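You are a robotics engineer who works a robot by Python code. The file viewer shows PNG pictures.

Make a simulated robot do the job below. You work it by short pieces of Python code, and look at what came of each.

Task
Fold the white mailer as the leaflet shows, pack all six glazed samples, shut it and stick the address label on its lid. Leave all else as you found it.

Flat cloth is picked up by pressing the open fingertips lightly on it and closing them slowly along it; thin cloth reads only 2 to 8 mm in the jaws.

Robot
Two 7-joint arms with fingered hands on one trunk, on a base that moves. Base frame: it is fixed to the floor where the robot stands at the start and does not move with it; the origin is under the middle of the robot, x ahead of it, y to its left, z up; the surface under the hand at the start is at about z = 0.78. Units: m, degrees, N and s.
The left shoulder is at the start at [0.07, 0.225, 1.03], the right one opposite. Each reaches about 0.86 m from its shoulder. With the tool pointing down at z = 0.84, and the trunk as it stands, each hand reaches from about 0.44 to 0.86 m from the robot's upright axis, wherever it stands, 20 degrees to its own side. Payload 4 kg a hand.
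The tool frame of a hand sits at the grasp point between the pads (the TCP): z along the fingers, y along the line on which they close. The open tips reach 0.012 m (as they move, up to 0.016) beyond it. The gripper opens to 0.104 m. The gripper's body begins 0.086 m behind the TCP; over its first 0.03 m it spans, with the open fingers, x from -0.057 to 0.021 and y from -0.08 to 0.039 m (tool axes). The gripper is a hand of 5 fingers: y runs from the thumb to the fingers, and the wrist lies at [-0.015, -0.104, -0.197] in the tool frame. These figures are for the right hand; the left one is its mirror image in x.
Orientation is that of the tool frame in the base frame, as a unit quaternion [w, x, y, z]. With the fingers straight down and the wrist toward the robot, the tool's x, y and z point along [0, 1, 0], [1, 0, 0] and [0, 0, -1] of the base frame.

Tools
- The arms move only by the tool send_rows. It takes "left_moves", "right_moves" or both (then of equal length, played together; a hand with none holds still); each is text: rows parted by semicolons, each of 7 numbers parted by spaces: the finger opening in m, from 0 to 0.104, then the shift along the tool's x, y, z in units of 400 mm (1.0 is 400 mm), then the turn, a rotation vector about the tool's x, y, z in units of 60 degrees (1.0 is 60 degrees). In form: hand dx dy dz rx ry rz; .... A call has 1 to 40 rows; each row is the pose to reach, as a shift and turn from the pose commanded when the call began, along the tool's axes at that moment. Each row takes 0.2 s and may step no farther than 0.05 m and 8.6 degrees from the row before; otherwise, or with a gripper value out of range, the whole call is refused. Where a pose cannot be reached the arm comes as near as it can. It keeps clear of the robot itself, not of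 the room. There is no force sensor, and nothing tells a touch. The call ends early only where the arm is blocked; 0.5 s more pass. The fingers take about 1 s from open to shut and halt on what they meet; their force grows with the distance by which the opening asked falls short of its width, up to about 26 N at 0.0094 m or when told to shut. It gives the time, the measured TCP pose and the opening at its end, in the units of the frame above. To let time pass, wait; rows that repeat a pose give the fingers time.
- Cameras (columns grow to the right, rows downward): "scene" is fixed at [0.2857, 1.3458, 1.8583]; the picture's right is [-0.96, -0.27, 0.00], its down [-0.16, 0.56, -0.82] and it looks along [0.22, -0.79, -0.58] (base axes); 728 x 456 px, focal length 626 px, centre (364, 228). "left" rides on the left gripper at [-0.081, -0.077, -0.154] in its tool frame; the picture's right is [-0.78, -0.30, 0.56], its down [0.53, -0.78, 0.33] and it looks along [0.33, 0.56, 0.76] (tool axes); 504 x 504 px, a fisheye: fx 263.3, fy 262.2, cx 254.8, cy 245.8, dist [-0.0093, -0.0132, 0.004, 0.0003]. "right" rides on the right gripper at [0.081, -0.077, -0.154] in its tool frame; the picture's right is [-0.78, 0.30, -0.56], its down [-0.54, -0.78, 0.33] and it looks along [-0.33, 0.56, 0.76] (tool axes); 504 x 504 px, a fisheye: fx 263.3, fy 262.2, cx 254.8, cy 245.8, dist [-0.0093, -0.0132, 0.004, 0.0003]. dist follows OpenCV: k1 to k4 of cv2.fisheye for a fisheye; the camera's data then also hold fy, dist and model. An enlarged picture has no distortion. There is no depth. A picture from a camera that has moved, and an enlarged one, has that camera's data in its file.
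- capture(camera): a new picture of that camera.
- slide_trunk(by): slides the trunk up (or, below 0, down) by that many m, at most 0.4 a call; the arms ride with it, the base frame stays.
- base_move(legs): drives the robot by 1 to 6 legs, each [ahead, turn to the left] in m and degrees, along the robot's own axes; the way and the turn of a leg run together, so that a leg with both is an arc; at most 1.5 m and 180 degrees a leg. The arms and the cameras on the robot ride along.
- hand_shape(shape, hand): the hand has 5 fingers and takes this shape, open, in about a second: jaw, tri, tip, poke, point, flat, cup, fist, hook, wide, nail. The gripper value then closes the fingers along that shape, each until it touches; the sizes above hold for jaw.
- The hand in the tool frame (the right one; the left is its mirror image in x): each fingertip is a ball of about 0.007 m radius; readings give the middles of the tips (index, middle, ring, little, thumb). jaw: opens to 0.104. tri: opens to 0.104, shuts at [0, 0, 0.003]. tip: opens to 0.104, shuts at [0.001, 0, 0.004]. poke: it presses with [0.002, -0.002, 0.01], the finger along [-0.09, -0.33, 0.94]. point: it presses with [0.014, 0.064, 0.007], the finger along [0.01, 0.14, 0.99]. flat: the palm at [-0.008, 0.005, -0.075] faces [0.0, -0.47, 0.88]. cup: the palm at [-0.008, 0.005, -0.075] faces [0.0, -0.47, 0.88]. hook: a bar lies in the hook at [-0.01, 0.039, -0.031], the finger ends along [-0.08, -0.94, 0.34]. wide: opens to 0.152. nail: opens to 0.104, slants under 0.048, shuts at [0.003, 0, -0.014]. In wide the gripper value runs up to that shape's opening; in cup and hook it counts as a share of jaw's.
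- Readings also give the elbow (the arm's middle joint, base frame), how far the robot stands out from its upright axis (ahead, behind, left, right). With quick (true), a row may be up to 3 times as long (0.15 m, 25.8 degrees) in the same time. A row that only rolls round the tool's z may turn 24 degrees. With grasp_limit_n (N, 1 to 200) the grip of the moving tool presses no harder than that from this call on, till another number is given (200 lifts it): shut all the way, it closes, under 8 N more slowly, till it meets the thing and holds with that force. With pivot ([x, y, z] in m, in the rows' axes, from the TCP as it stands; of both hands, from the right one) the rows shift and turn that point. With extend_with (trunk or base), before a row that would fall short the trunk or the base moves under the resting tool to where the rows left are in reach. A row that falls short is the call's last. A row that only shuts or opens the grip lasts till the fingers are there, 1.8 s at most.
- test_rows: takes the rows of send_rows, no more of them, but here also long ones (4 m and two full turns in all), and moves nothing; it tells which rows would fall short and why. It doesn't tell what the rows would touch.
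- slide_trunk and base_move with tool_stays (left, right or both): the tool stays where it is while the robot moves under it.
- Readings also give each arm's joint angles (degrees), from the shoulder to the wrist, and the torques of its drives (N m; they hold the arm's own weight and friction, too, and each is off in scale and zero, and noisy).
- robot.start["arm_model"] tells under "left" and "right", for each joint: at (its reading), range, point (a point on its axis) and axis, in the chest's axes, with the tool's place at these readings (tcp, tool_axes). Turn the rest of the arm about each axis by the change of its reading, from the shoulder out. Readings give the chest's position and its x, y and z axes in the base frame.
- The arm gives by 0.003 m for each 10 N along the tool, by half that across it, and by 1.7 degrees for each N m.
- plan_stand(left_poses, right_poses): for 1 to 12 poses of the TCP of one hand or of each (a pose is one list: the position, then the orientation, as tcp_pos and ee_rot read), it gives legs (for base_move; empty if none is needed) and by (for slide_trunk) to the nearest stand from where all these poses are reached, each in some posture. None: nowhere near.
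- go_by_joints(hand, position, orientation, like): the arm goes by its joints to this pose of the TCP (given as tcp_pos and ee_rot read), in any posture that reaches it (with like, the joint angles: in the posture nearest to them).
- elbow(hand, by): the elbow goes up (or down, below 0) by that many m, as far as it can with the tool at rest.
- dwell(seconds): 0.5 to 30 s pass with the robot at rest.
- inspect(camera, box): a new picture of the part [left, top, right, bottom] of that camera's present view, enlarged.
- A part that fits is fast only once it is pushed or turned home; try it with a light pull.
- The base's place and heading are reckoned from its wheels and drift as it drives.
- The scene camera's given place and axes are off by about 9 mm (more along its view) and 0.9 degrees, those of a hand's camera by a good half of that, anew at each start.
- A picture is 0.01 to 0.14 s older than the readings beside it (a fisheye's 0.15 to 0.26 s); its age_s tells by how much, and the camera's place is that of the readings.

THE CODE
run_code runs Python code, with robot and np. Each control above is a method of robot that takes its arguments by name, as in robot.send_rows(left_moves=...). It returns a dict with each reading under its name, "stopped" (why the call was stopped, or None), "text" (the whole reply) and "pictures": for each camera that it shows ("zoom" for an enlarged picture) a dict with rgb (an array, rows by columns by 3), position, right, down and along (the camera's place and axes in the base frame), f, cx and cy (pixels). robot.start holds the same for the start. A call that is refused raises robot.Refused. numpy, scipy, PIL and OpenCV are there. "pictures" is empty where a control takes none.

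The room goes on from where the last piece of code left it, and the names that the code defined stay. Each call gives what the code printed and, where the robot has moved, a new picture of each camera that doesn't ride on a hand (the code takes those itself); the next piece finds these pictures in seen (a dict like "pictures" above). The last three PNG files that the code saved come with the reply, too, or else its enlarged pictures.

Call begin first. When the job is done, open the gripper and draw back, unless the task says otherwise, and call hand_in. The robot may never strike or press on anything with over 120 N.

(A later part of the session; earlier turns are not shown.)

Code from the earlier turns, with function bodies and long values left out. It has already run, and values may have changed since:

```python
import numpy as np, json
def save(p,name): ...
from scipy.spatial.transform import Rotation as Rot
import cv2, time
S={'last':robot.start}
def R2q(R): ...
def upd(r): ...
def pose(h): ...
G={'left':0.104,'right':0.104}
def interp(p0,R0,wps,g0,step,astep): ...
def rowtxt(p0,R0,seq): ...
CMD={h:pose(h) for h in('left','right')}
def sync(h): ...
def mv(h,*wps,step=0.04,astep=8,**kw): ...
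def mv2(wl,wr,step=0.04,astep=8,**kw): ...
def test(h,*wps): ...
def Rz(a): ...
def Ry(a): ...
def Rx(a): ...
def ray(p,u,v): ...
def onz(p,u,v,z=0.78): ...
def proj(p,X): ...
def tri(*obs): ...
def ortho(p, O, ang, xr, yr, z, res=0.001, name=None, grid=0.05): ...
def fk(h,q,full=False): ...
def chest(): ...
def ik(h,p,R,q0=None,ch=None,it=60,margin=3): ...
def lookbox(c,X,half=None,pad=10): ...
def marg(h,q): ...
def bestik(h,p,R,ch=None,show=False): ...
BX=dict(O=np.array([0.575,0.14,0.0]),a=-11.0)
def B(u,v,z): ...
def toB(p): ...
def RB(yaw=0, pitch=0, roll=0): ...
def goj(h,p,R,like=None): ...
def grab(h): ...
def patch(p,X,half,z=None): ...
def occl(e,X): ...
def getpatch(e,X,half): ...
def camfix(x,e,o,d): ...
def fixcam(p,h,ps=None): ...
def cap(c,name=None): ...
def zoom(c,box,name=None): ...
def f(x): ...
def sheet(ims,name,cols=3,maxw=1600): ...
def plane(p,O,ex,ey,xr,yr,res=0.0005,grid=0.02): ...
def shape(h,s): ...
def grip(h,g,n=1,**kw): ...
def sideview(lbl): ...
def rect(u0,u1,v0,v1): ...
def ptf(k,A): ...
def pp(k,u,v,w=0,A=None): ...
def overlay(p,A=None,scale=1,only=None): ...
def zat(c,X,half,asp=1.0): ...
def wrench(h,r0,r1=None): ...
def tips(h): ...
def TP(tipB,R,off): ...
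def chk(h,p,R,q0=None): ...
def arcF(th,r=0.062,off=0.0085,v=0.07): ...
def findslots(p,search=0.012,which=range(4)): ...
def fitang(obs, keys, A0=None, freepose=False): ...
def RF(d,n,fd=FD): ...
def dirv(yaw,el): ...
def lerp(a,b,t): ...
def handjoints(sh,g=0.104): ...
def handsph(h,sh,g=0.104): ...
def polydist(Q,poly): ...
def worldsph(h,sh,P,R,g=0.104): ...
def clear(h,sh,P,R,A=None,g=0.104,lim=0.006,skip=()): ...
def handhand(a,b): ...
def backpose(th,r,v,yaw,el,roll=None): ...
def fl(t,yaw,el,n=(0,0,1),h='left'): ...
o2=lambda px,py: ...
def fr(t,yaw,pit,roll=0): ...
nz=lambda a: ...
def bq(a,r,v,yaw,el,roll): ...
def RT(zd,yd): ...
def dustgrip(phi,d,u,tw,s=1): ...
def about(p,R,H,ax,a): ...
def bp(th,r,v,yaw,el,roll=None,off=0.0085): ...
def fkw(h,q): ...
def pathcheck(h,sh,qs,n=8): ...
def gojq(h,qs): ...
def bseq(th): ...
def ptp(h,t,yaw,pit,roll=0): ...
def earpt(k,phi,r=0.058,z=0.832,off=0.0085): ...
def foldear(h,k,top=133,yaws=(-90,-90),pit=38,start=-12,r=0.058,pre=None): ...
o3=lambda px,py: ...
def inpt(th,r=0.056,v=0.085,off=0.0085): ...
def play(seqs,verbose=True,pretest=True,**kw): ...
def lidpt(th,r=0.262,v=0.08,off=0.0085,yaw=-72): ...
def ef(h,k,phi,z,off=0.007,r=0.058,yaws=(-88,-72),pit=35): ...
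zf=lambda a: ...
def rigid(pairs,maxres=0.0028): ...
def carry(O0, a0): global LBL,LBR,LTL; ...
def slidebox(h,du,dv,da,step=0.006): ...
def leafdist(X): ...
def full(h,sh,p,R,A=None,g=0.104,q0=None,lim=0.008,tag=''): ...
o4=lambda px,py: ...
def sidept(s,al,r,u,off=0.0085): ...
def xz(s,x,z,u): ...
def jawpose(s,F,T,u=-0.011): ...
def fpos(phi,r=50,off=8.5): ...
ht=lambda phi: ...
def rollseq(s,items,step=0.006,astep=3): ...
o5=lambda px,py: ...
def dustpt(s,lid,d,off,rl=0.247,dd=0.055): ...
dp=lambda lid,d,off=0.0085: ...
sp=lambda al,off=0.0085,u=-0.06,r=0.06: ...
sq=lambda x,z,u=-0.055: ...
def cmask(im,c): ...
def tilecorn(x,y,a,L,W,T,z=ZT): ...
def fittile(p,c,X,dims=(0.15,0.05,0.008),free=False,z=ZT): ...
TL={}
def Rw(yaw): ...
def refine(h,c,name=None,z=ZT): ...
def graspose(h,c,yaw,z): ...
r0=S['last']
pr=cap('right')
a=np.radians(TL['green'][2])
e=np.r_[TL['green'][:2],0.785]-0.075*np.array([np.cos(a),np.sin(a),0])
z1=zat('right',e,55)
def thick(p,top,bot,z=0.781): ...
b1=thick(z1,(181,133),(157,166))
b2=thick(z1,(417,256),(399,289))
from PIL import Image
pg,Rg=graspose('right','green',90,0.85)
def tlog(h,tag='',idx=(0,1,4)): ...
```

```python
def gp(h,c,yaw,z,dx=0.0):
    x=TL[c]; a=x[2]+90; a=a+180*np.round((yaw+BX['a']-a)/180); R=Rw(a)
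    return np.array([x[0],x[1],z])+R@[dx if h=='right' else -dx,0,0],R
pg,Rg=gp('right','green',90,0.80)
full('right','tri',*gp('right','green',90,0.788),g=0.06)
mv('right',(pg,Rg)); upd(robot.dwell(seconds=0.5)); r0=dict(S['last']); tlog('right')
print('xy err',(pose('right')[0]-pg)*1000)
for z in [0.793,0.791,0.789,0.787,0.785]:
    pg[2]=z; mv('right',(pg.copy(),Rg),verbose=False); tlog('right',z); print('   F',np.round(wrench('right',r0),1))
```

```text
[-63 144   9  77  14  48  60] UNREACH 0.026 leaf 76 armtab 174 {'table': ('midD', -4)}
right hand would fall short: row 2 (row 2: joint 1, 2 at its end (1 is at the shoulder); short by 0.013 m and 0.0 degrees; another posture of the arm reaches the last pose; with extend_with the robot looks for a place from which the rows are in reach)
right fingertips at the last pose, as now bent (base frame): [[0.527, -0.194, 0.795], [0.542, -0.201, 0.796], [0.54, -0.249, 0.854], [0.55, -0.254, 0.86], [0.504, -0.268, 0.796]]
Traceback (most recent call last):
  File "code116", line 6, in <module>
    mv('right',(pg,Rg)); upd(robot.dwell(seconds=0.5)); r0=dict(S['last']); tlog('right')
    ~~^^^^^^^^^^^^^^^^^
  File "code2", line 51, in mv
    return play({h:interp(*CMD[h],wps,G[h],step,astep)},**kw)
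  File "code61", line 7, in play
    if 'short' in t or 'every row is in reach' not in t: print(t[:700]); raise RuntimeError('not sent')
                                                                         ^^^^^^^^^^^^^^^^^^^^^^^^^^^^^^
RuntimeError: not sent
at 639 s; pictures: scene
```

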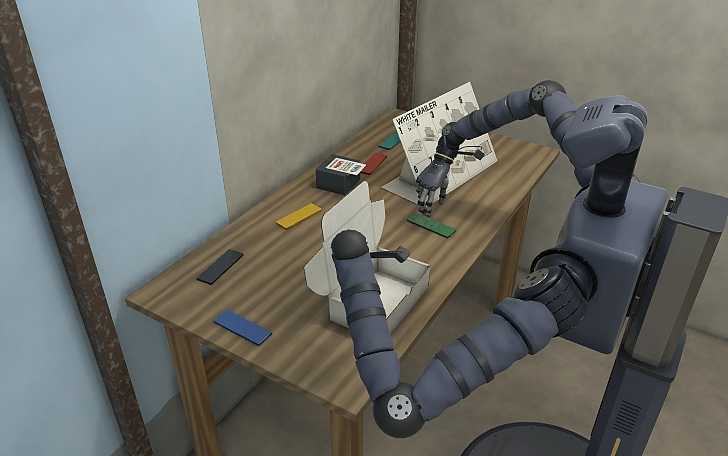

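```python
def pathfull(h,sh,qs,n=8,g=0.06,A=None,show=True):
    worst={}
    for a,b in zip(qs[:-1],qs[1:]):
        for s in np.linspace(0,1,n+1)[1:]:
            q=np.array(a)*(1-s)+np.array(b)*s; P,R=fkw(h,q); N,W,r=worldsph(h,sh,P,R,g)
            c,C=chest(); pts=fk(h,q,True)[2]@C.T+c; arm=np.linspace(pts[3],pts[5],8)
            ld=min((leafdist(W)-r).min(),(leafdist(arm)-0.052).min())
            if show: print(np.round(q).astype(int),np.round(toB(P),3),'low %.3f'%min((W[:,2]-r).min(),arm[:,2].min()-0.05),'leaf %d'%(ld*1000),clear(h,sh,P,R,A,g,lim=0.03))
qa=np.array(S['last']['right_joint angles'])
P1,R1=B(-0.04,-0.33,0.93),RB(50,0)
q1=full('right','tri',P1,R1,g=0.06)
q2=full('right','tri',P1,R1,g=0.06,q0=[53.2, 53.8, -41.6, 99.8, 77.4, -72.9, -9.5])
pathfull('right','tri',[q1,q2])
```

```text
[-28 137   3 114 -10  21 114] m9 leaf 213 armtab 296 {}
 [ 47  69 -37 114  90 -71 -13] m29 leaf 213 armtab 261 {}
[-18 129  -2 114   3   9  98] [ 0.011 -0.375  0.981] low 0.178 leaf 317 {}
[ -9 120  -7 114  15  -2  82] [ 0.038 -0.435  1.018] low 0.209 leaf 330 {}
[  0 111 -12 114  27 -13  67] [ 0.043 -0.491  1.028] low 0.217 leaf 335 {}
[ 10 103 -17 114  40 -25  51] [ 0.035 -0.523  1.009] low 0.199 leaf 332 {}
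[ 19  94 -22 114  52 -36  35] [ 0.023 -0.518  0.974] low 0.168 leaf 323 {}
[ 29  86 -27 114  65 -48  19] [ 0.009 -0.475  0.941] low 0.140 leaf 311 {}
[ 38  77 -32 114  77 -59   3] [-0.011 -0.406  0.924] low 0.129 leaf 302 {}
[ 47  69 -37 114  90 -71 -13] [-0.04 -0.33  0.93] low 0.136 leaf 299 {}
at 639 s; pictures: none, as the robot has not moved
```

```python
def pathfull(h,sh,qs,n=8,g=0.06,A=None,show=True):
    out=[]
    for a,b in zip(qs[:-1],qs[1:]):
        for s in np.linspace(0,1,n+1)[1:]:
            q=np.array(a)*(1-s)+np.array(b)*s; P,R=fkw(h,q); N,Cs,r=handsph(h,sh,g); W=P+Cs@R.T
            c,C=chest(); pts=fk(h,q,True)[2]@C.T+c; arm=np.linspace(pts[3],pts[5],8)
            ld=min((leafdist(W)-r).min(),(leafdist(arm)-0.052).min())
            if show: print(np.round(q).astype(int),np.round(toB(P),3),'low %.3f'%min((W[:,2]-r).min(),arm[:,2].min()-0.05),'leaf %d'%(ld*1000),clear(h,sh,P,R,A,g,lim=0.03))
pathfull('right','tri',[q1,q2])
```

```text
[-18 129  -2 114   3   9  98] [ 0.011 -0.375  0.981] low 0.962 leaf 179 {}
[ -9 120  -7 114  15  -2  82] [ 0.038 -0.435  1.018] low 0.993 leaf 152 {}
[  0 111 -12 114  27 -13  67] [ 0.043 -0.491  1.028] low 1.000 leaf 144 {}
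[ 10 103 -17 114  40 -25  51] [ 0.035 -0.523  1.009] low 0.982 leaf 135 {}
[ 19  94 -22 114  52 -36  35] [ 0.023 -0.518  0.974] low 0.951 leaf 125 {}
[ 29  86 -27 114  65 -48  19] [ 0.009 -0.475  0.941] low 0.924 leaf 122 {}
[ 38  77 -32 114  77 -59   3] [-0.011 -0.406  0.924] low 0.913 leaf 143 {}
[ 47  69 -37 114  90 -71 -13] [-0.04 -0.33  0.93] low 0.919 leaf 213 {}
at 639 s; pictures: none, as the robot has not moved
```

```python
mv('right',(CMD['right'][0]+[0,0,0.05],None),(P1,R1))
goj('right',P1,R1,q2)
pg,Rg=gp('right','green',90,0.80)
q=full('right','tri',pg+[0,0,0.06],Rg,g=0.06); q=full('right','tri',pg,Rg,g=0.06,q0=q)
mv('right',(pg+[0,0,0.06],Rg),(pg,Rg)); upd(robot.dwell(seconds=0.5)); r0=dict(S['last']); tlog('right')
print('xy err',(pose('right')[0]-pg)*1000)
for z in [0.793,0.791,0.789,0.787,0.785]:
    pg[2]=z; mv('right',(pg.copy(),Rg),verbose=False); tlog('right',z); print('   F',np.round(wrench('right',r0),1))
```

```text
right at [ 0.4542 -0.1548  0.9275] err [ 0.0018 -0.0014 -0.0025] aerr 0.2 gap 0.061 t 641.2 q [-28.2, 139.4, 1.7, 114.0, -1.5, 20.3, 106.8]
right [-0.0415 -0.3294  0.9306] [45.2, 67.6, -34.4, 114.4, 88.7, -71.8, -13.2] 644.4
 [ 59  51 -48  71 102 -87 -71] m28 leaf 100 armtab 200 {}
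 [ 55  50 -51  67 102 -81 -77] m34 leaf 77 armtab 166 {'table': ('midD', 8)}
right at [ 0.5204 -0.2317  0.7972] err [ 0.0013  0.0002 -0.0028] aerr 0.4 gap 0.061 t 646.3 q [51.0, 47.2, -42.3, 66.5, 96.1, -85.2, -76.3]
 tcpz 16.2 tipz [12.5 13.7 13.4] tool [[7.9, 38.8, 3.8], [-8.7, 38.0, 2.5], [-0.2, -38.7, 2.7]] gap 0.061
xy err [ 1.3037  0.1209 -2.8   ]
0.793 tcpz 12.7 tipz [ 9.  10.2  9.9] tool [[7.9, 38.8, 3.8], [-8.7, 38.0, 2.5], [-0.2, -38.7, 2.7]] gap 0.061
   F [ 0.1 -0.1  0.4]
0.791 tcpz 10.3 tipz [6.7 8.  7.4] tool [[7.9, 38.8, 3.8], [-8.7, 38.0, 2.5], [-0.2, -38.7, 2.7]] gap 0.0611
   F [ 0.1 -0.2  2.5]
0.789 tcpz 10.4 tipz [6.8 7.  7.5] tool [[7.9, 38.8, 3.8], [-9.6, 37.0, 3.6], [-0.2, -38.7, 2.7]] gap 0.0611
   F [-0.3 -0.1  5.5]
0.787 tcpz 11.4 tipz [7.8 8.1 8.3] tool [[7.9, 38.8, 3.8], [-9.6, 37.0, 3.6], [0.0, -39.8, 2.8]] gap 0.0625
   F [ 1.1 -0.1  8.2]
0.785 tcpz 11.5 tipz [7.7 8.  8.6] tool [[8.7, 36.4, 3.8], [-9.6, 37.0, 3.6], [0.0, -39.8, 2.8]] gap 0.0637
   F [ 1.3 -0.7 11.2]
at 650 s; pictures: scene
```

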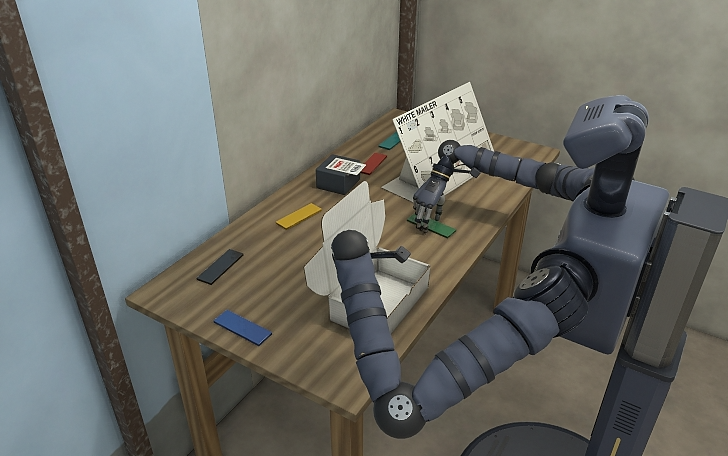

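```python
def zt(h,half=50):
    P,R=pose(h); return zat(h,P+R@[0,0,0.004],half)
ims=[]
grip('right',0.0,3,grasp_limit_n=12,verbose=False); tlog('right','shut'); print('   F',np.round(wrench('right',r0),1)); ims.append(zt('right'))
pg[2]=0.790; mv('right',(pg.copy(),Rg),verbose=False); tlog('right','unload')
pg[2]=0.783; mv('right',(pg.copy(),Rg),verbose=False); tlog('right','press'); print('   F',np.round(wrench('right',r0),1)); ims.append(zt('right'))
pg[2]=0.798; mv('right',(pg.copy(),Rg),step=0.003,verbose=False); tlog('right','lift'); print('   F',np.round(wrench('right',r0),1)); ims.append(zt('right'))
for k in range(3):
    upd(robot.dwell(seconds=4)); tlog('right','wait'); ims.append(zt('right'))
sheet(ims,'a.png',3)
```

```text
shut tcpz 11.3 tipz [7.2 8.5 8.7] tool [[9.3, 27.9, 4.1], [-7.4, 28.2, 2.8], [1.2, -31.8, 2.6]] gap 0.0453
   F [-0.4 -1.9 11.7]
unload tcpz 11.4 tipz [7.3 8.6 8.7] tool [[9.3, 27.9, 4.1], [-7.4, 28.2, 2.8], [-0.4, -31.9, 2.7]] gap 0.0448
press tcpz 11.3 tipz [7.2 8.6 8.6] tool [[9.3, 27.9, 4.1], [-7.4, 28.2, 2.8], [-0.4, -31.9, 2.7]] gap 0.0448
   F [-0.6 -1.4 16.2]
lift tcpz 16.6 tipz [13.1 14.  13.6] tool [[9.3, 26.9, 3.6], [-8.9, 26.3, 2.7], [-0.1, -26.3, 2.9]] gap 0.0406
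   F [-0.9  0.   1.2]
wait tcpz 17.1 tipz [13.2 14.1 14.2] tool [[8.9, 21.8, 4.0], [-9.0, 23.3, 3.2], [1.5, -25.4, 2.7]] gap 0.034
wait tcpz 17.1 tipz [13.2 14.1 14.2] tool [[8.9, 21.8, 4.0], [-9.0, 23.3, 3.2], [1.5, -25.4, 2.7]] gap 0.034
wait tcpz 17.1 tipz [13.2 14.1 14.2] tool [[8.9, 21.8, 4.0], [-9.0, 23.3, 3.2], [1.5, -25.4, 2.7]] gap 0.034
at 665 s; pictures: scene, a.png
```

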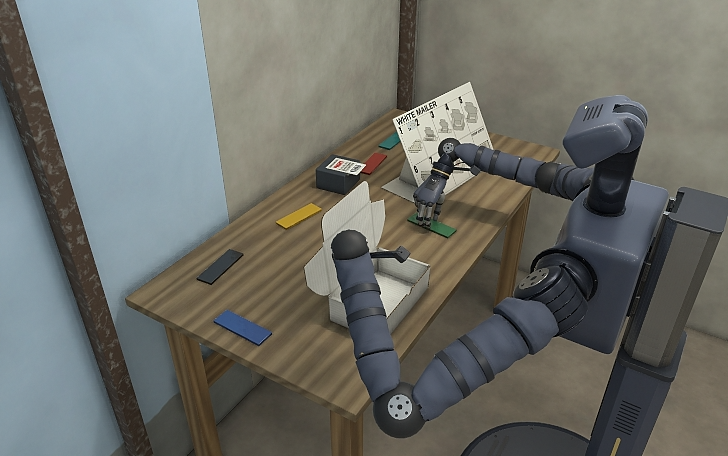

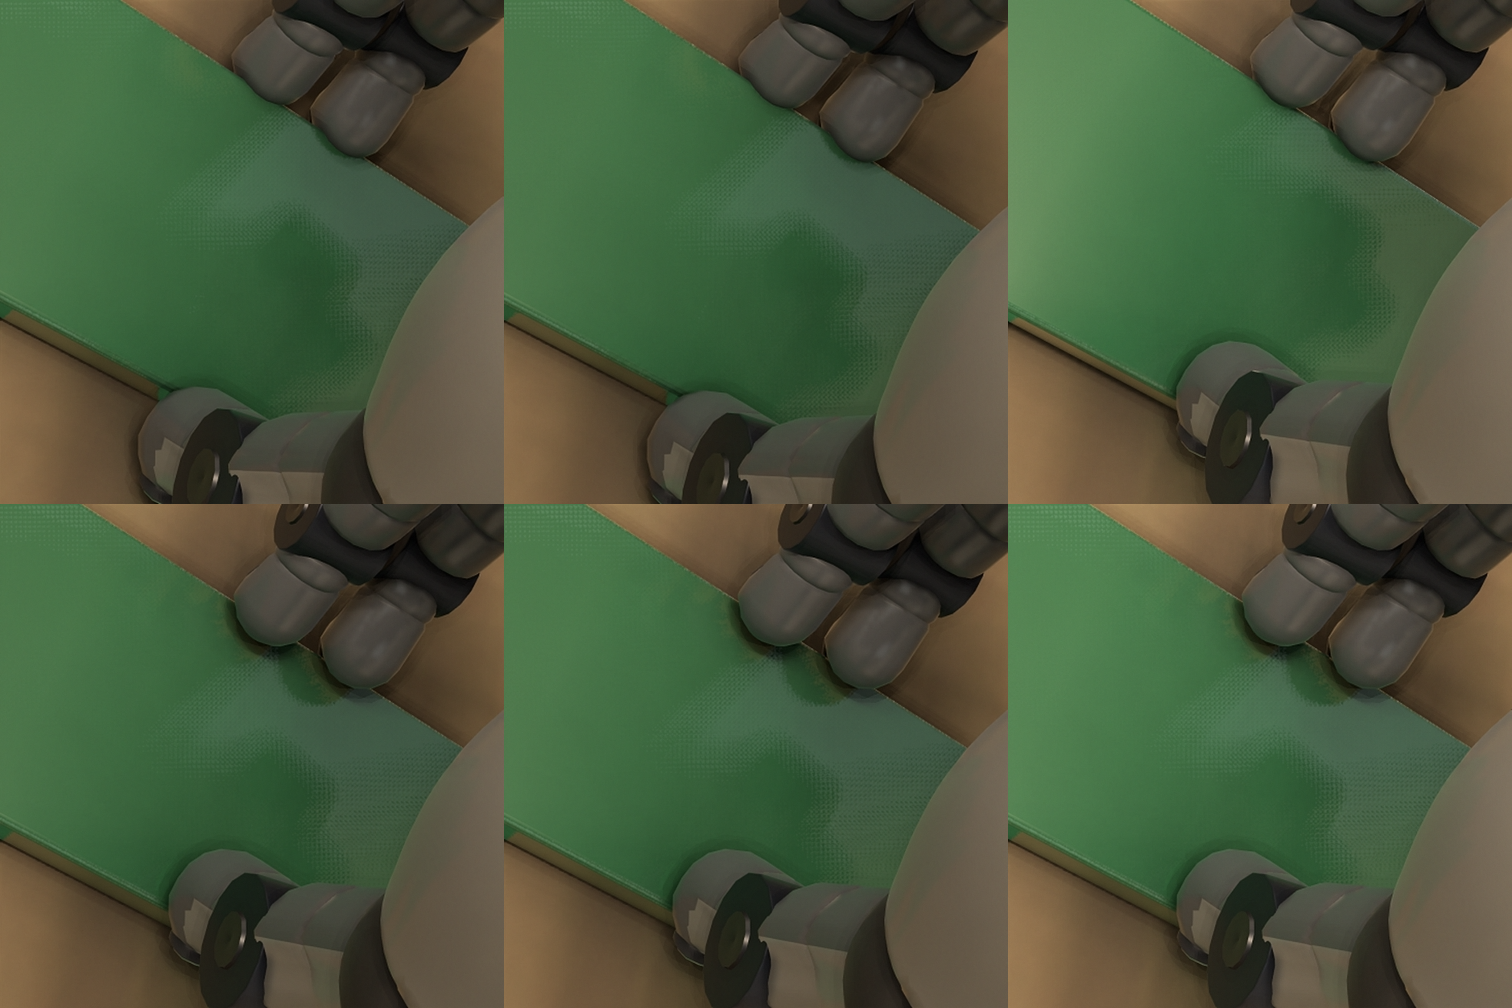

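```python
pg[2]=0.806; mv('right',(pg.copy(),Rg),verbose=False); grip('right',0.07,2,verbose=False,grasp_limit_n=200)
pg[2]=0.85; mv('right',(pg.copy(),Rg),verbose=False)
shape('right','nail'); grip('right',0.057,2,verbose=False)
TL['green']=refine('right','green')
pg,Rg=gp('right','green',90,0.795,dx=-0.001)
mv('right',(pg,Rg)); upd(robot.dwell(seconds=0.5)); r0=dict(S['last']); tlog('right',idx=(0,4))
def offs(h,c):
    P,R=pose(h); x=TL[c]; return np.round((R.T@(np.r_[x[:2],P[2]]-P))[:2]*1000,1)
print('tile centre in tool xy',offs('right','green'))
ims=[zt('right')]
for z in [0.786,0.783,0.780,0.777,0.774]:
    pg[2]=z; mv('right',(pg.copy(),Rg),verbose=False); tlog('right',z,idx=(0,4)); F=wrench('right',r0); print('   F',np.round(F,1))
    if F[2]>9: break
ims.append(zt('right')); sheet(ims,'a.png',2)
```

```text
green [  0.5183  -0.2326 -21.4328] med px 0.4
right at [ 0.5209 -0.2342  0.7925] err [ 0.0017 -0.0012 -0.0025] aerr 0.3 gap 0.0568 t 671.8 q [51.4, 46.6, -42.9, 64.8, 96.4, -85.5, -78.5]
 tcpz 11.8 tipz [19.1 20.3] tool [[-0.1, 34.5, -7.2], [-0.3, -36.8, -8.7]] gap 0.0568
tile centre in tool xy [3.  0.7]
0.786 tcpz 3.6 tipz [10.9 12.1] tool [[-0.1, 34.5, -7.2], [-0.3, -36.8, -8.7]] gap 0.0568
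   F [-1.1 -0.7  1.7]
0.783 tcpz 0.4 tipz [7.7 9. ] tool [[-0.1, 34.5, -7.2], [-0.3, -36.8, -8.7]] gap 0.0568
   F [-0.6 -0.8  1.1]
0.78 tcpz -0.3 tipz [7.1 8.2] tool [[-0.1, 34.5, -7.2], [-0.3, -36.8, -8.7]] gap 0.057
   F [-1.3 -1.2  4.6]
0.777 tcpz -0.7 tipz [6.7 8.5] tool [[-0.1, 34.5, -7.2], [-0.3, -36.9, -9.4]] gap 0.0567
   F [-0.9 -1.8  8.5]
0.774 tcpz 0.5 tipz [8.1 9.9] tool [[0.3, 34.4, -7.6], [-0.3, -36.9, -9.4]] gap 0.0564
   F [-1.6 -2.  11.9]
at 675 s; pictures: scene, a.png
```

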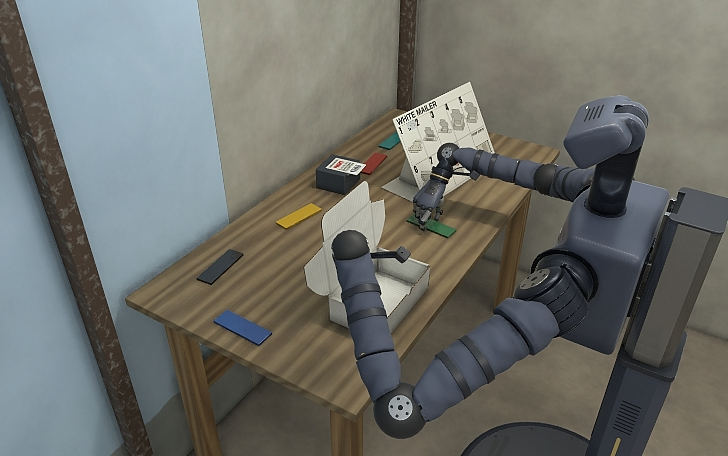

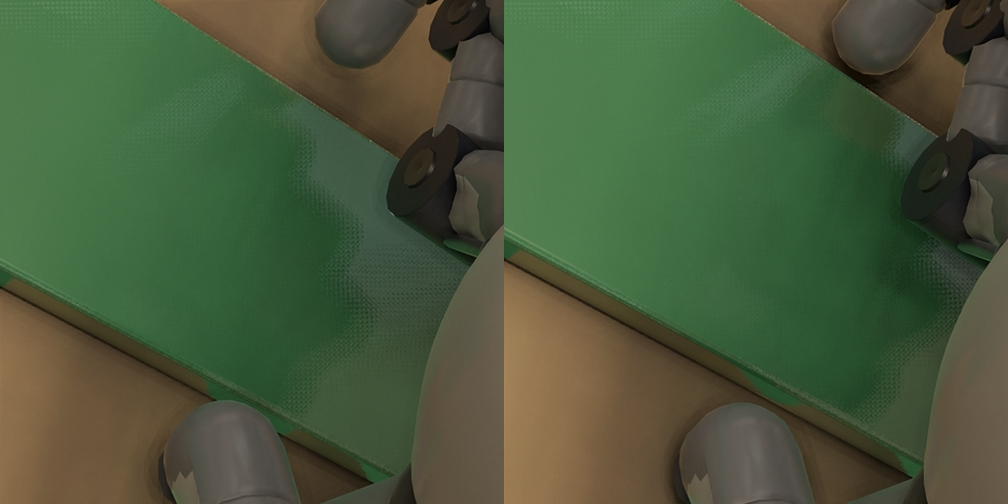

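```python
pg[2]=0.784; mv('right',(pg.copy(),Rg),verbose=False)
pg=pg+Rg@[0.002,0.0015,0]; mv('right',(pg.copy(),Rg),verbose=False)
pg[2]=0.777; mv('right',(pg.copy(),Rg),verbose=False)
ims=[]
pg[2]=0.773; play({'right':[(pg.copy(),Rg,0.050)]*2},verbose=False); tlog('right','50',idx=(0,4)); print('   F',np.round(wrench('right',r0),1)); ims.append(zt('right'))
pg[2]=0.772; play({'right':[(pg.copy(),Rg,0.0)]*4},verbose=False,grasp_limit_n=5); tlog('right','shut',idx=(0,4)); print('   F',np.round(wrench('right',r0),1)); ims.append(zt('right'))
pg[2]=0.782; mv('right',(pg.copy(),Rg),step=0.004,verbose=False); tlog('right','lift',idx=(0,4)); print('   F',np.round(wrench('right',r0),1)); ims.append(zt('right'))
for k in range(3):
    upd(robot.dwell(seconds=4)); tlog('right','wait',idx=(0,4)); ims.append(zt('right'))
sheet(ims,'a.png',3)
```

```text
50 tcpz -3.8 tipz [7.7 7.9] tool [[0.9, 28.9, -11.3], [0.6, -31.0, -11.9]] gap 0.0523
   F [-0.8 -1.3  6.8]
shut tcpz -3.7 tipz [7.5 8.5] tool [[1.1, 30.5, -11.0], [0.5, -30.9, -12.4]] gap 0.0523
   F [-2.6 -2.2 10.7]
lift tcpz 1.5 tipz [12.4 12.8] tool [[1.4, 28.5, -10.8], [0.8, -29.9, -11.4]] gap 0.0517
   F [-1.4 -1.1  1.3]
wait tcpz 1.2 tipz [14.3 13.3] tool [[0.6, 28.8, -13.0], [0.4, -29.7, -12.2]] gap 0.0508
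wait tcpz 1.2 tipz [14.3 13.3] tool [[0.6, 28.8, -13.0], [0.4, -29.7, -12.2]] gap 0.0508
wait tcpz 1.2 tipz [14.3 13.3] tool [[0.6, 28.8, -13.0], [0.4, -29.7, -12.2]] gap 0.0508
at 692 s; pictures: scene, a.png
```

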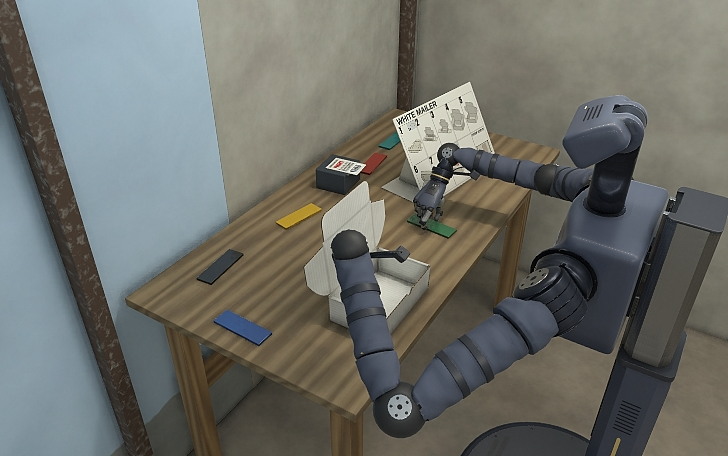

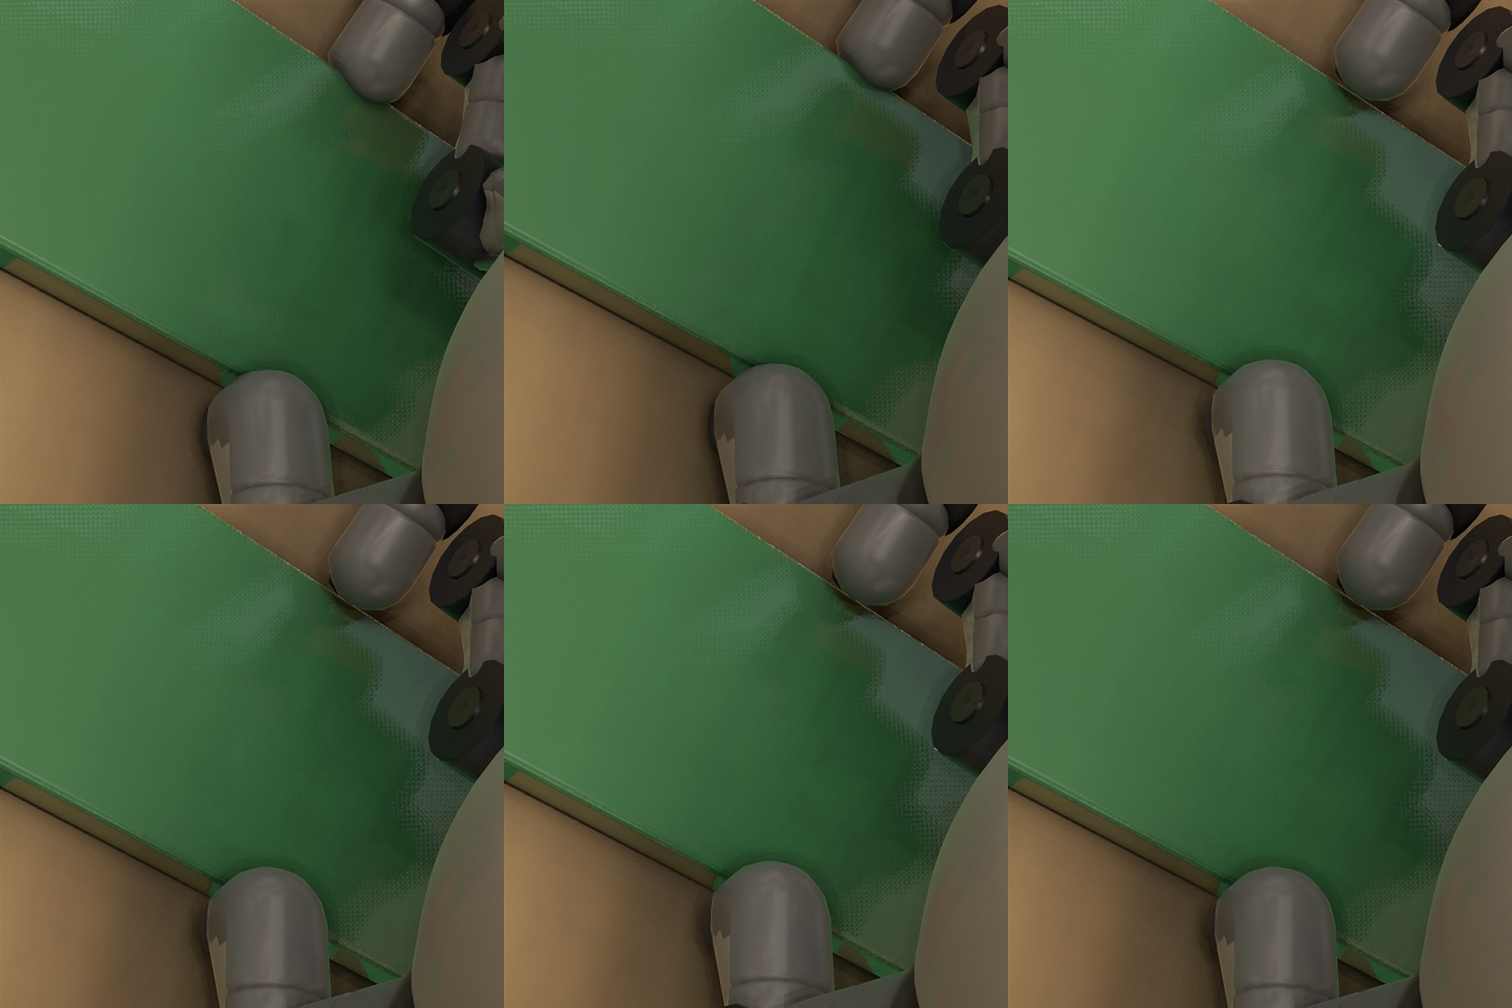

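```python
def drawtips(p,h,P,R,T,rads=(0.0066,0.0077)):
    im=np.asarray(p['rgb']).copy()
    for t,r in zip(T,rads):
        X=P+R@np.array(t); uv=proj(p,X)[0]; d=np.linalg.norm(X-p['position'])
        cv2.circle(im,tuple(np.round(uv).astype(int)),int(round(p['f']*r/d)),(255,0,0),1); cv2.circle(im,tuple(np.round(uv).astype(int)),2,(255,0,0),-1)
    return im
P,R=pose('right'); T=np.array(S['last']['right_fingertips'])[[0,4]]
p=ims[-1]; im=drawtips(p,'right',P,R,T)
x=TL['green']; C=tilecorn(x[0],x[1],x[2],0.15,0.05,0.008,0.781); uv=proj(p,C)
print(np.round(C,4))
for i in range(8):
    for j in range(i):
        d=np.linalg.norm(C[i]-C[j])
        if abs(d-0.15)<1e-4: cv2.line(im,tuple(np.round(uv[i]).astype(int)),tuple(np.round(uv[j]).astype(int)),(255,0,255),1)
Image.fromarray(im).resize((1008,1008)).save('a.png')
# edges of the top face in tool y, if the top lies at 8 mm
for u,v in [(200,0),(455,175),(0,250),(205,362)]:
    X=onz(p,u,v,0.789); print(np.round(R.T@(X-P)*1000,1))
```

```text
[[ 0.4393 -0.2285  0.781 ]
 [ 0.4393 -0.2285  0.789 ]
 [ 0.4576 -0.182   0.781 ]
 [ 0.4576 -0.182   0.789 ]
 [ 0.5789 -0.2833  0.781 ]
 [ 0.5789 -0.2833  0.789 ]
 [ 0.5972 -0.2368  0.781 ]
 [ 0.5972 -0.2368  0.789 ]]
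[28.  24.9 -6.7]
[-25.4  23.6  -6.7]
[ 40.1 -24.3  -7. ]
[  7.5 -24.5  -6.9]
at 692 s; pictures: a.png
```

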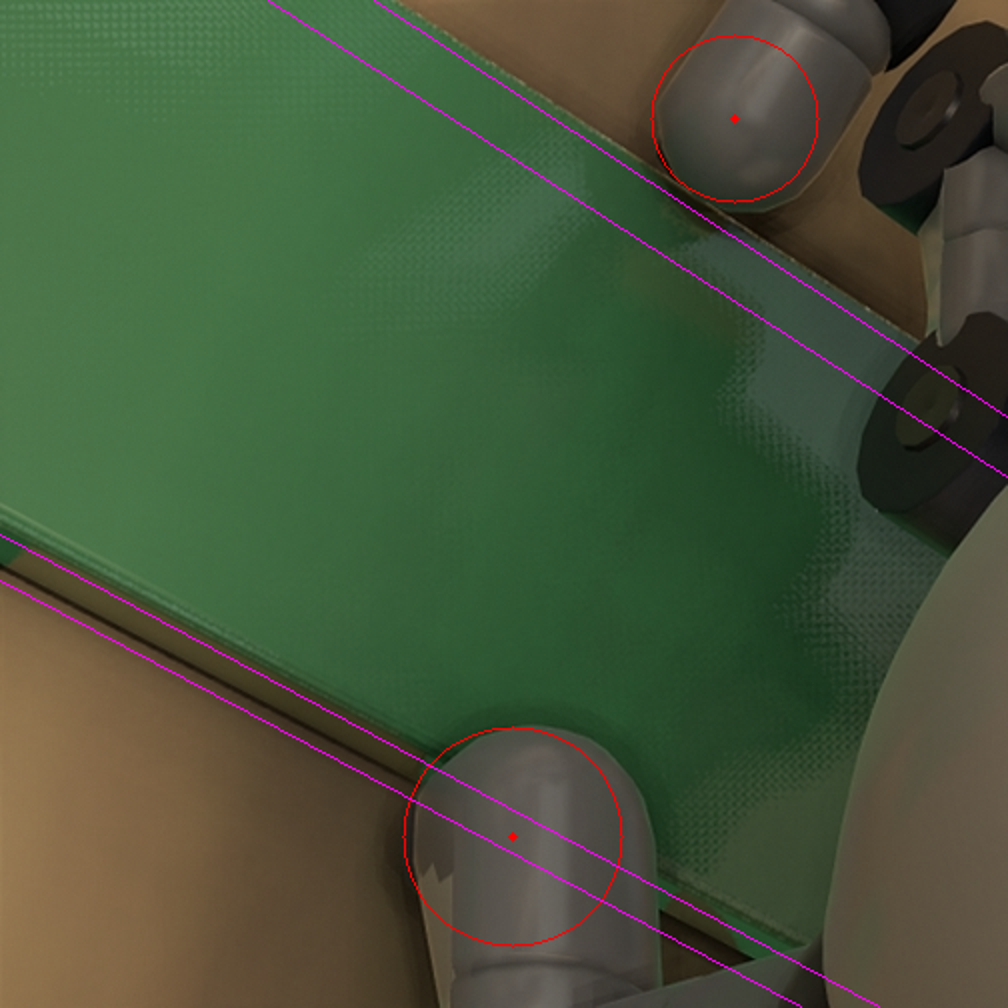

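```python
def sep(h):
    T=np.array(S['last'][h+'_fingertips']); return (T[0,1]-T[4,1])*1000
def trygrasp(h,c,yaw,sh,N,zp,g0=0.060,lift=0.005,roll=0,pitch=0,waits=2,zc=0.7925,refit=True):
    p,R=CMD[h]
    grip(h,0.07,2,verbose=False,grasp_limit_n=200)
    pg,Rg=gp(h,c,yaw,0.85); mv(h,(p+[0,0,0.02],None),(pg,Rg),verbose=False)
    if S['last'][h+'_shape']!=sh: shape(h,sh)
    grip(h,g0,2,verbose=False)
    if refit: TL[c]=refine(h,c)
    pg,Rg=gp(h,c,yaw,0.80); Rg=Rg@Ry(roll)@Rx(pitch); o=Rg@np.array([0,0,0.0033]); pg=pg-o+[0,0,-0.0033]
    mv(h,(pg,Rg),verbose=False); upd(robot.dwell(seconds=0.5)); r0=dict(S['last'])
    e=pose(h)[0]-pg; e[2]=0; pg=pg-0.7*e; ims=[]
    mv(h,(pg+[0,0,zp-0.80],Rg),step=0.005,verbose=False); tlog(h,'down'); print('   F',np.round(wrench(h,r0),1))
    grip(h,0.0,4,grasp_limit_n=N,verbose=False); tlog(h,'shut'); print('   F',np.round(wrench(h,r0),1),'sep %.1f'%sep(h)); ims.append(zt(h))
    mv(h,(pg+[0,0,zc+lift-0.80],Rg),step=0.002,verbose=False); tlog(h,'lift'); print('   sep %.1f'%sep(h)); ims.append(zt(h))
    for k in range(waits):
        upd(robot.dwell(seconds=4)); print('   wait sep %.1f'%sep(h))
    ims.append(zt(h)); return ims
ims=trygrasp('right','green',90,'tri',5,0.790)
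sheet(ims,'a.png',3)
```

```text
green [  0.5169  -0.2288 -20.7984] med px 0.3
down tcpz 10.8 tipz [7.4 7.  7.5] tool [[8.8, 37.2, 3.5], [-9.7, 36.7, 3.9], [0.5, -37.6, 3.2]] gap 0.0605
   F [ 0.6 -0.1  5.5]
shut tcpz 11.0 tipz [6.9 7.5 8.4] tool [[8.8, 28.7, 4.2], [-8.7, 30.1, 3.6], [-0.3, -34.1, 2.5]] gap 0.048
   F [-0.5 -0.8  6. ] sep 62.8
lift tcpz 15.2 tipz [11.7 12.1 12.1] tool [[8.5, 27.2, 3.7], [-9.1, 29.4, 3.3], [0.7, -33.0, 2.9]] gap 0.0452
   sep 60.2
   wait sep 60.4
   wait sep 59.7
at 711 s; pictures: scene, a.png
```

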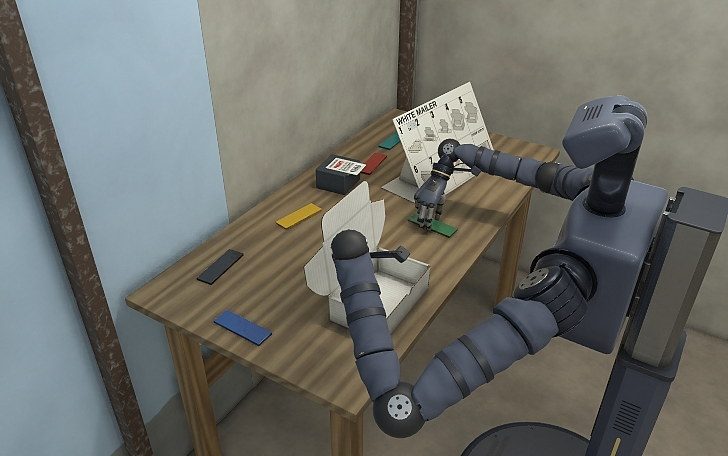

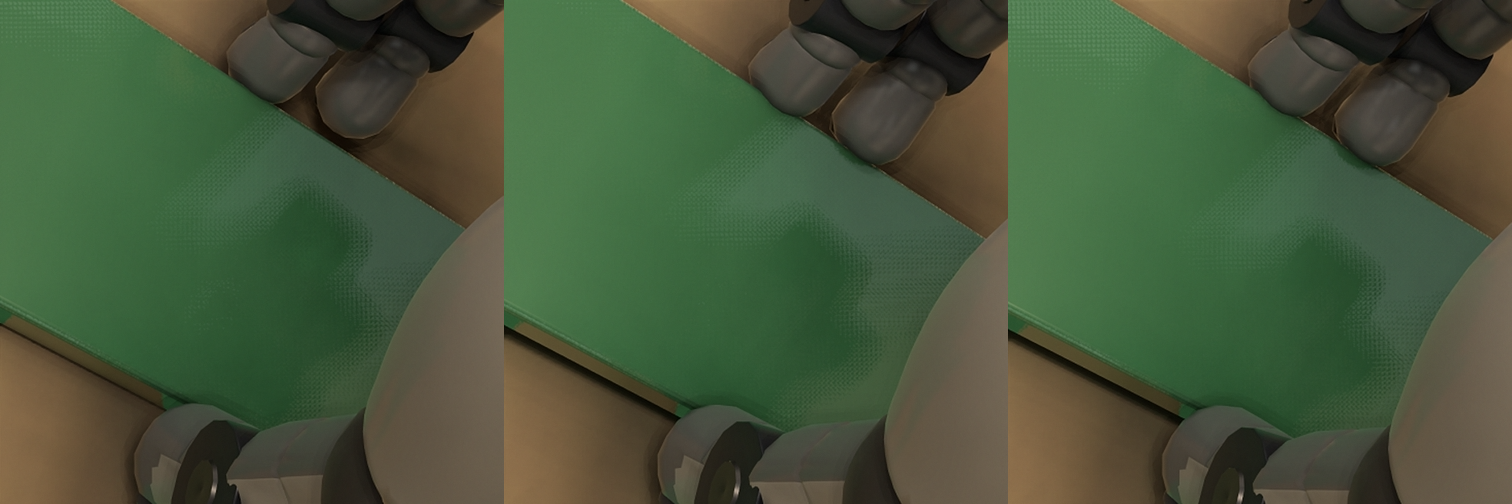

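```python
def zfix(h):
    # fixed window on the fingertips and the held sample
    P,R=pose(h); p=cap(h); u,v=proj(p,P+R@[0.02 if h=='right' else -0.02,0,0.004])[0]
    if h not in ZW: ZW[h]=[round(u)-75,round(v)-75,round(u)+75,round(v)+75]
    return zoom(h,ZW[h])
ZW={}
def edges(p,c,cols=(60,140,220)):
    m=cmask(p['rgb'],c)>0; out=[]
    for x in cols:
        r=np.where(m[:,x-3:x+4].mean(1)>0.5)[0]; out.append((int(r.min()),int(r.max())) if len(r) else None)
    return out
h='right'; p0,R0=CMD[h]; p0=p0+[0,0,0.002]; mv(h,(p0,R0),verbose=False)
ims=[zfix(h)]; print(edges(ims[-1],'green'),sep(h))
for k,(d,a,st,ast) in enumerate([(0.02,0,0.004,2),(0.03,0,0.010,3),(0.0,-15,0.01,3),(0.04,-12,0.02,6)]):
    mv(h,(p0+R0@[0,d,0],Rz(a)@R0),(p0,R0),step=st,astep=ast,verbose=False)
    ims.append(zfix(h)); print(k,edges(ims[-1],'green'),'sep %.1f'%sep(h),S['last']['t'])
    if sep(h)<57: break
sheet(ims,'a.png',3)
```

```text
[(101, 263), (62, 303), (112, 344)] 59.699999999999996
0 [(101, 263), (62, 304), (112, 345)] sep 59.7 714.2
1 [(101, 263), (62, 304), (112, 345)] sep 59.7 715.8
2 [(101, 265), (64, 305), (114, 346)] sep 59.7 718.2
3 [(90, 183), (7, 234), (67, 286)] sep 36.1 719.5
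at 720 s; pictures: scene, a.png
```

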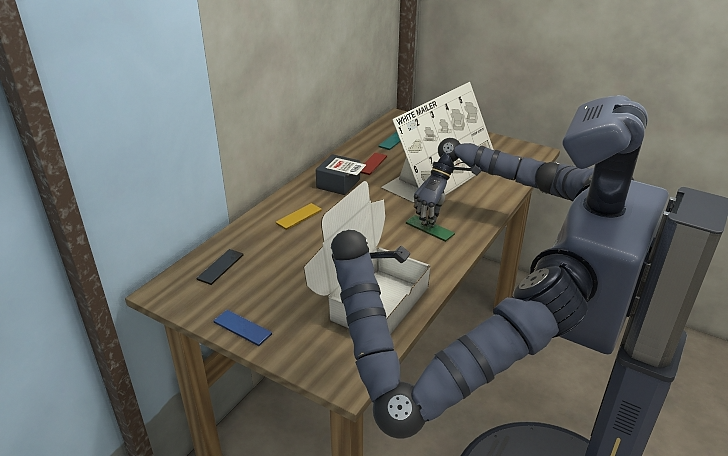

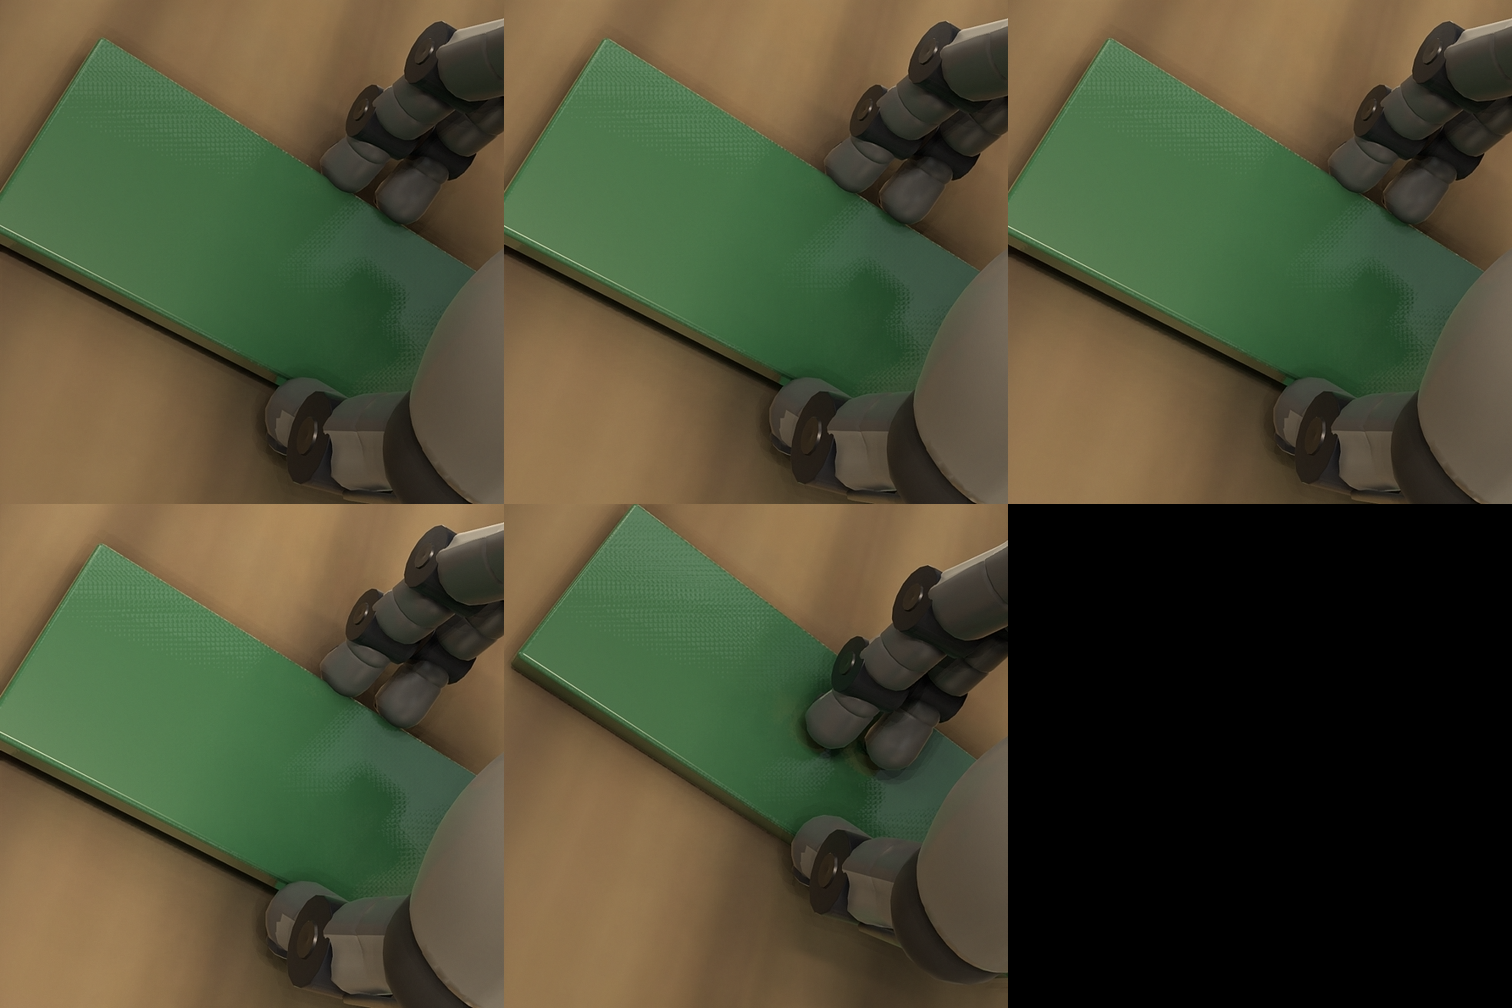

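```python
h='right'; grip(h,0.07,2,verbose=False,grasp_limit_n=200)
p,R=CMD[h]; mv(h,(p+[0,0,0.06],R),verbose=False)
TL['green']=refine(h,'green'); print(toB(np.r_[TL['green'][:2],0]),TL['green'][2]-BX['a'])
pg,Rg=gp(h,'green',90,0.86); pg=pg+Rz(BX['a'])@[-0.10,0,0]
mv(h,(pg,Rg)); upd(robot.dwell(seconds=0.5)); pr=cap(h)
ortho(pr,BX['O'],BX['a'],(-0.25,0.15),(-0.60,-0.20),0.781,0.0005,'o.png',0.02); save(pr,'r.png')
```

```text
green [  0.5192  -0.216  -24.7792] med px 0.5
[ 0.0411 -0.3725  0.    ] -9.260158269302654
right at [ 0.4237 -0.1894  0.8588] err [ 0.0009 -0.0001 -0.0012] aerr 0.4 gap 0.0699 t 723.9 q [38.7, 66.3, -35.4, 99.6, 104.6, -79.0, -59.3]
at 724 s; pictures: scene, o.png, r.png
```

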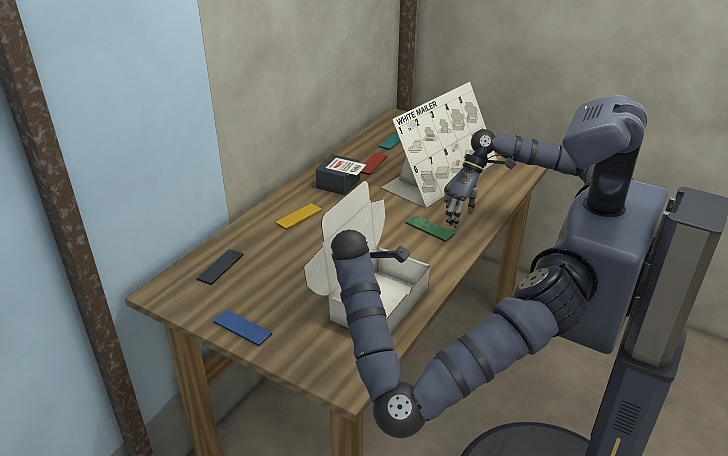

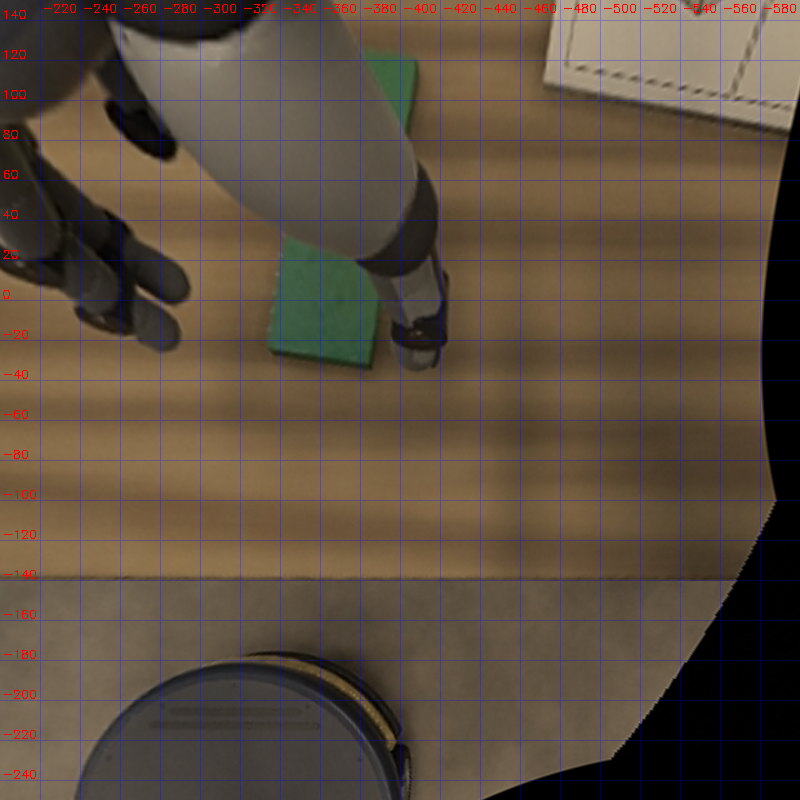

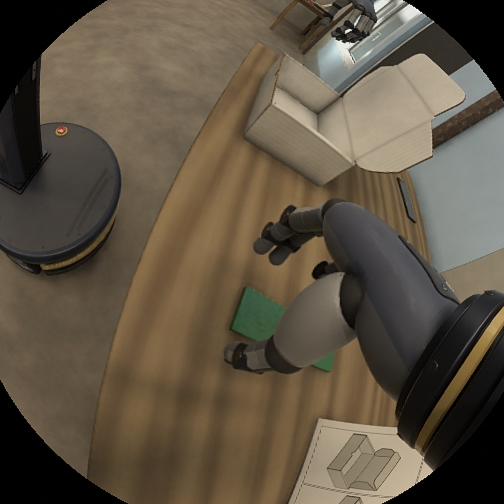

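```python
def smooth(p0,R0,p1,R1,g,step=0.008,astep=2):
    rv=Rot.from_matrix(R0.T@R1).as_rotvec(); L=max(np.linalg.norm(p1-p0)/step,np.degrees(np.linalg.norm(rv))/astep)
    n=int(np.ceil(L))+3; w=np.minimum(np.minimum(np.arange(1,n+1),np.arange(n,0,-1))/4,1); s=np.cumsum(w)/w.sum()
    return [(p0+(p1-p0)*t,R0@Rot.from_rotvec(rv*t).as_matrix(),g) for t in s]
def smv(h,*wps,step=0.008,astep=2,**kw):
    seq=[]; p,R=CMD[h]
    for w in wps:
        R1=w[1] if len(w)>1 and w[1] is not None else R; seq+=smooth(p,R,np.array(w[0],float),R1,G[h],step,astep); p,R=np.array(w[0],float),R1
    return play({h:seq},**kw)
def shallow(h,c,yaw,N=5,zp=0.790,g0=0.062,refit=True,dx=0.0):
    pg,Rg=gp(h,c,yaw,0.85,dx); mv(h,(pg,Rg),verbose=False)
    if S['last'][h+'_shape']!='tri': shape(h,'tri')
    if abs(G[h]-g0)>1e-4: grip(h,g0,2,verbose=False,grasp_limit_n=200)
    if refit: TL[c]=refine(h,c)
    pg,Rg=gp(h,c,yaw,0.803,dx); mv(h,(pg,Rg),verbose=False); upd(robot.dwell(seconds=0.5)); r0=dict(S['last'])
    e=pose(h)[0]-pg; e[2]=0; pg=pg-0.6*e; pg[2]=zp
    mv(h,(pg,Rg),step=0.005,verbose=False); tlog(h,'down'); print('   F',np.round(wrench(h,r0),1))
    grip(h,0.0,5,grasp_limit_n=N,verbose=False); tlog(h,'shut'); print('   F',np.round(wrench(h,r0),1),'sep %.1f'%sep(h))
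    return r0
h='right'
for u,yw in [(-0.125,98),(-0.151,98)]: full(h,'tri',B(u,-0.36,0.79),RB(yw),g=0.06)
shallow(h,'green',90)
p,R=CMD[h]; p=p.copy(); p[2]=0.7935
smv(h,(p,R),(B(-0.04,-0.36,0.7935),RB(98)))
print(sep(h)); save(zfix(h),'a.png')
```

```text
[ 28  69 -39 105 106 -76 -77] m38 leaf 223 armtab 156 {'table': ('midD', -2)}
 [ 22  74 -36 110 108 -72 -77] m33 leaf 245 armtab 156 {'table': ('midD', -1)}
green [  0.5199  -0.2162 -24.8205] med px 0.6
down tcpz 10.7 tipz [7.  7.2 7.1] tool [[9.5, 36.7, 3.9], [-9.2, 37.5, 3.7], [0.5, -39.0, 3.4]] gap 0.0604
   F [-0.8  0.5  3.9]
shut tcpz 10.6 tipz [6.9 7.6 7.2] tool [[8.3, 28.7, 3.9], [-8.7, 27.8, 3.2], [0.2, -32.9, 3.2]] gap 0.0466
   F [-1.2 -1.1  4.5] sep 61.6
right at [ 0.4472 -0.1825  0.7926] err [ 0.0028 -0.0002 -0.0009] aerr 0.2 gap 0.0441 t 734.8 q [41.9, 55.1, -42.0, 86.2, 100.9, -86.2, -79.5]
60.9
at 735 s; pictures: scene, a.png
```

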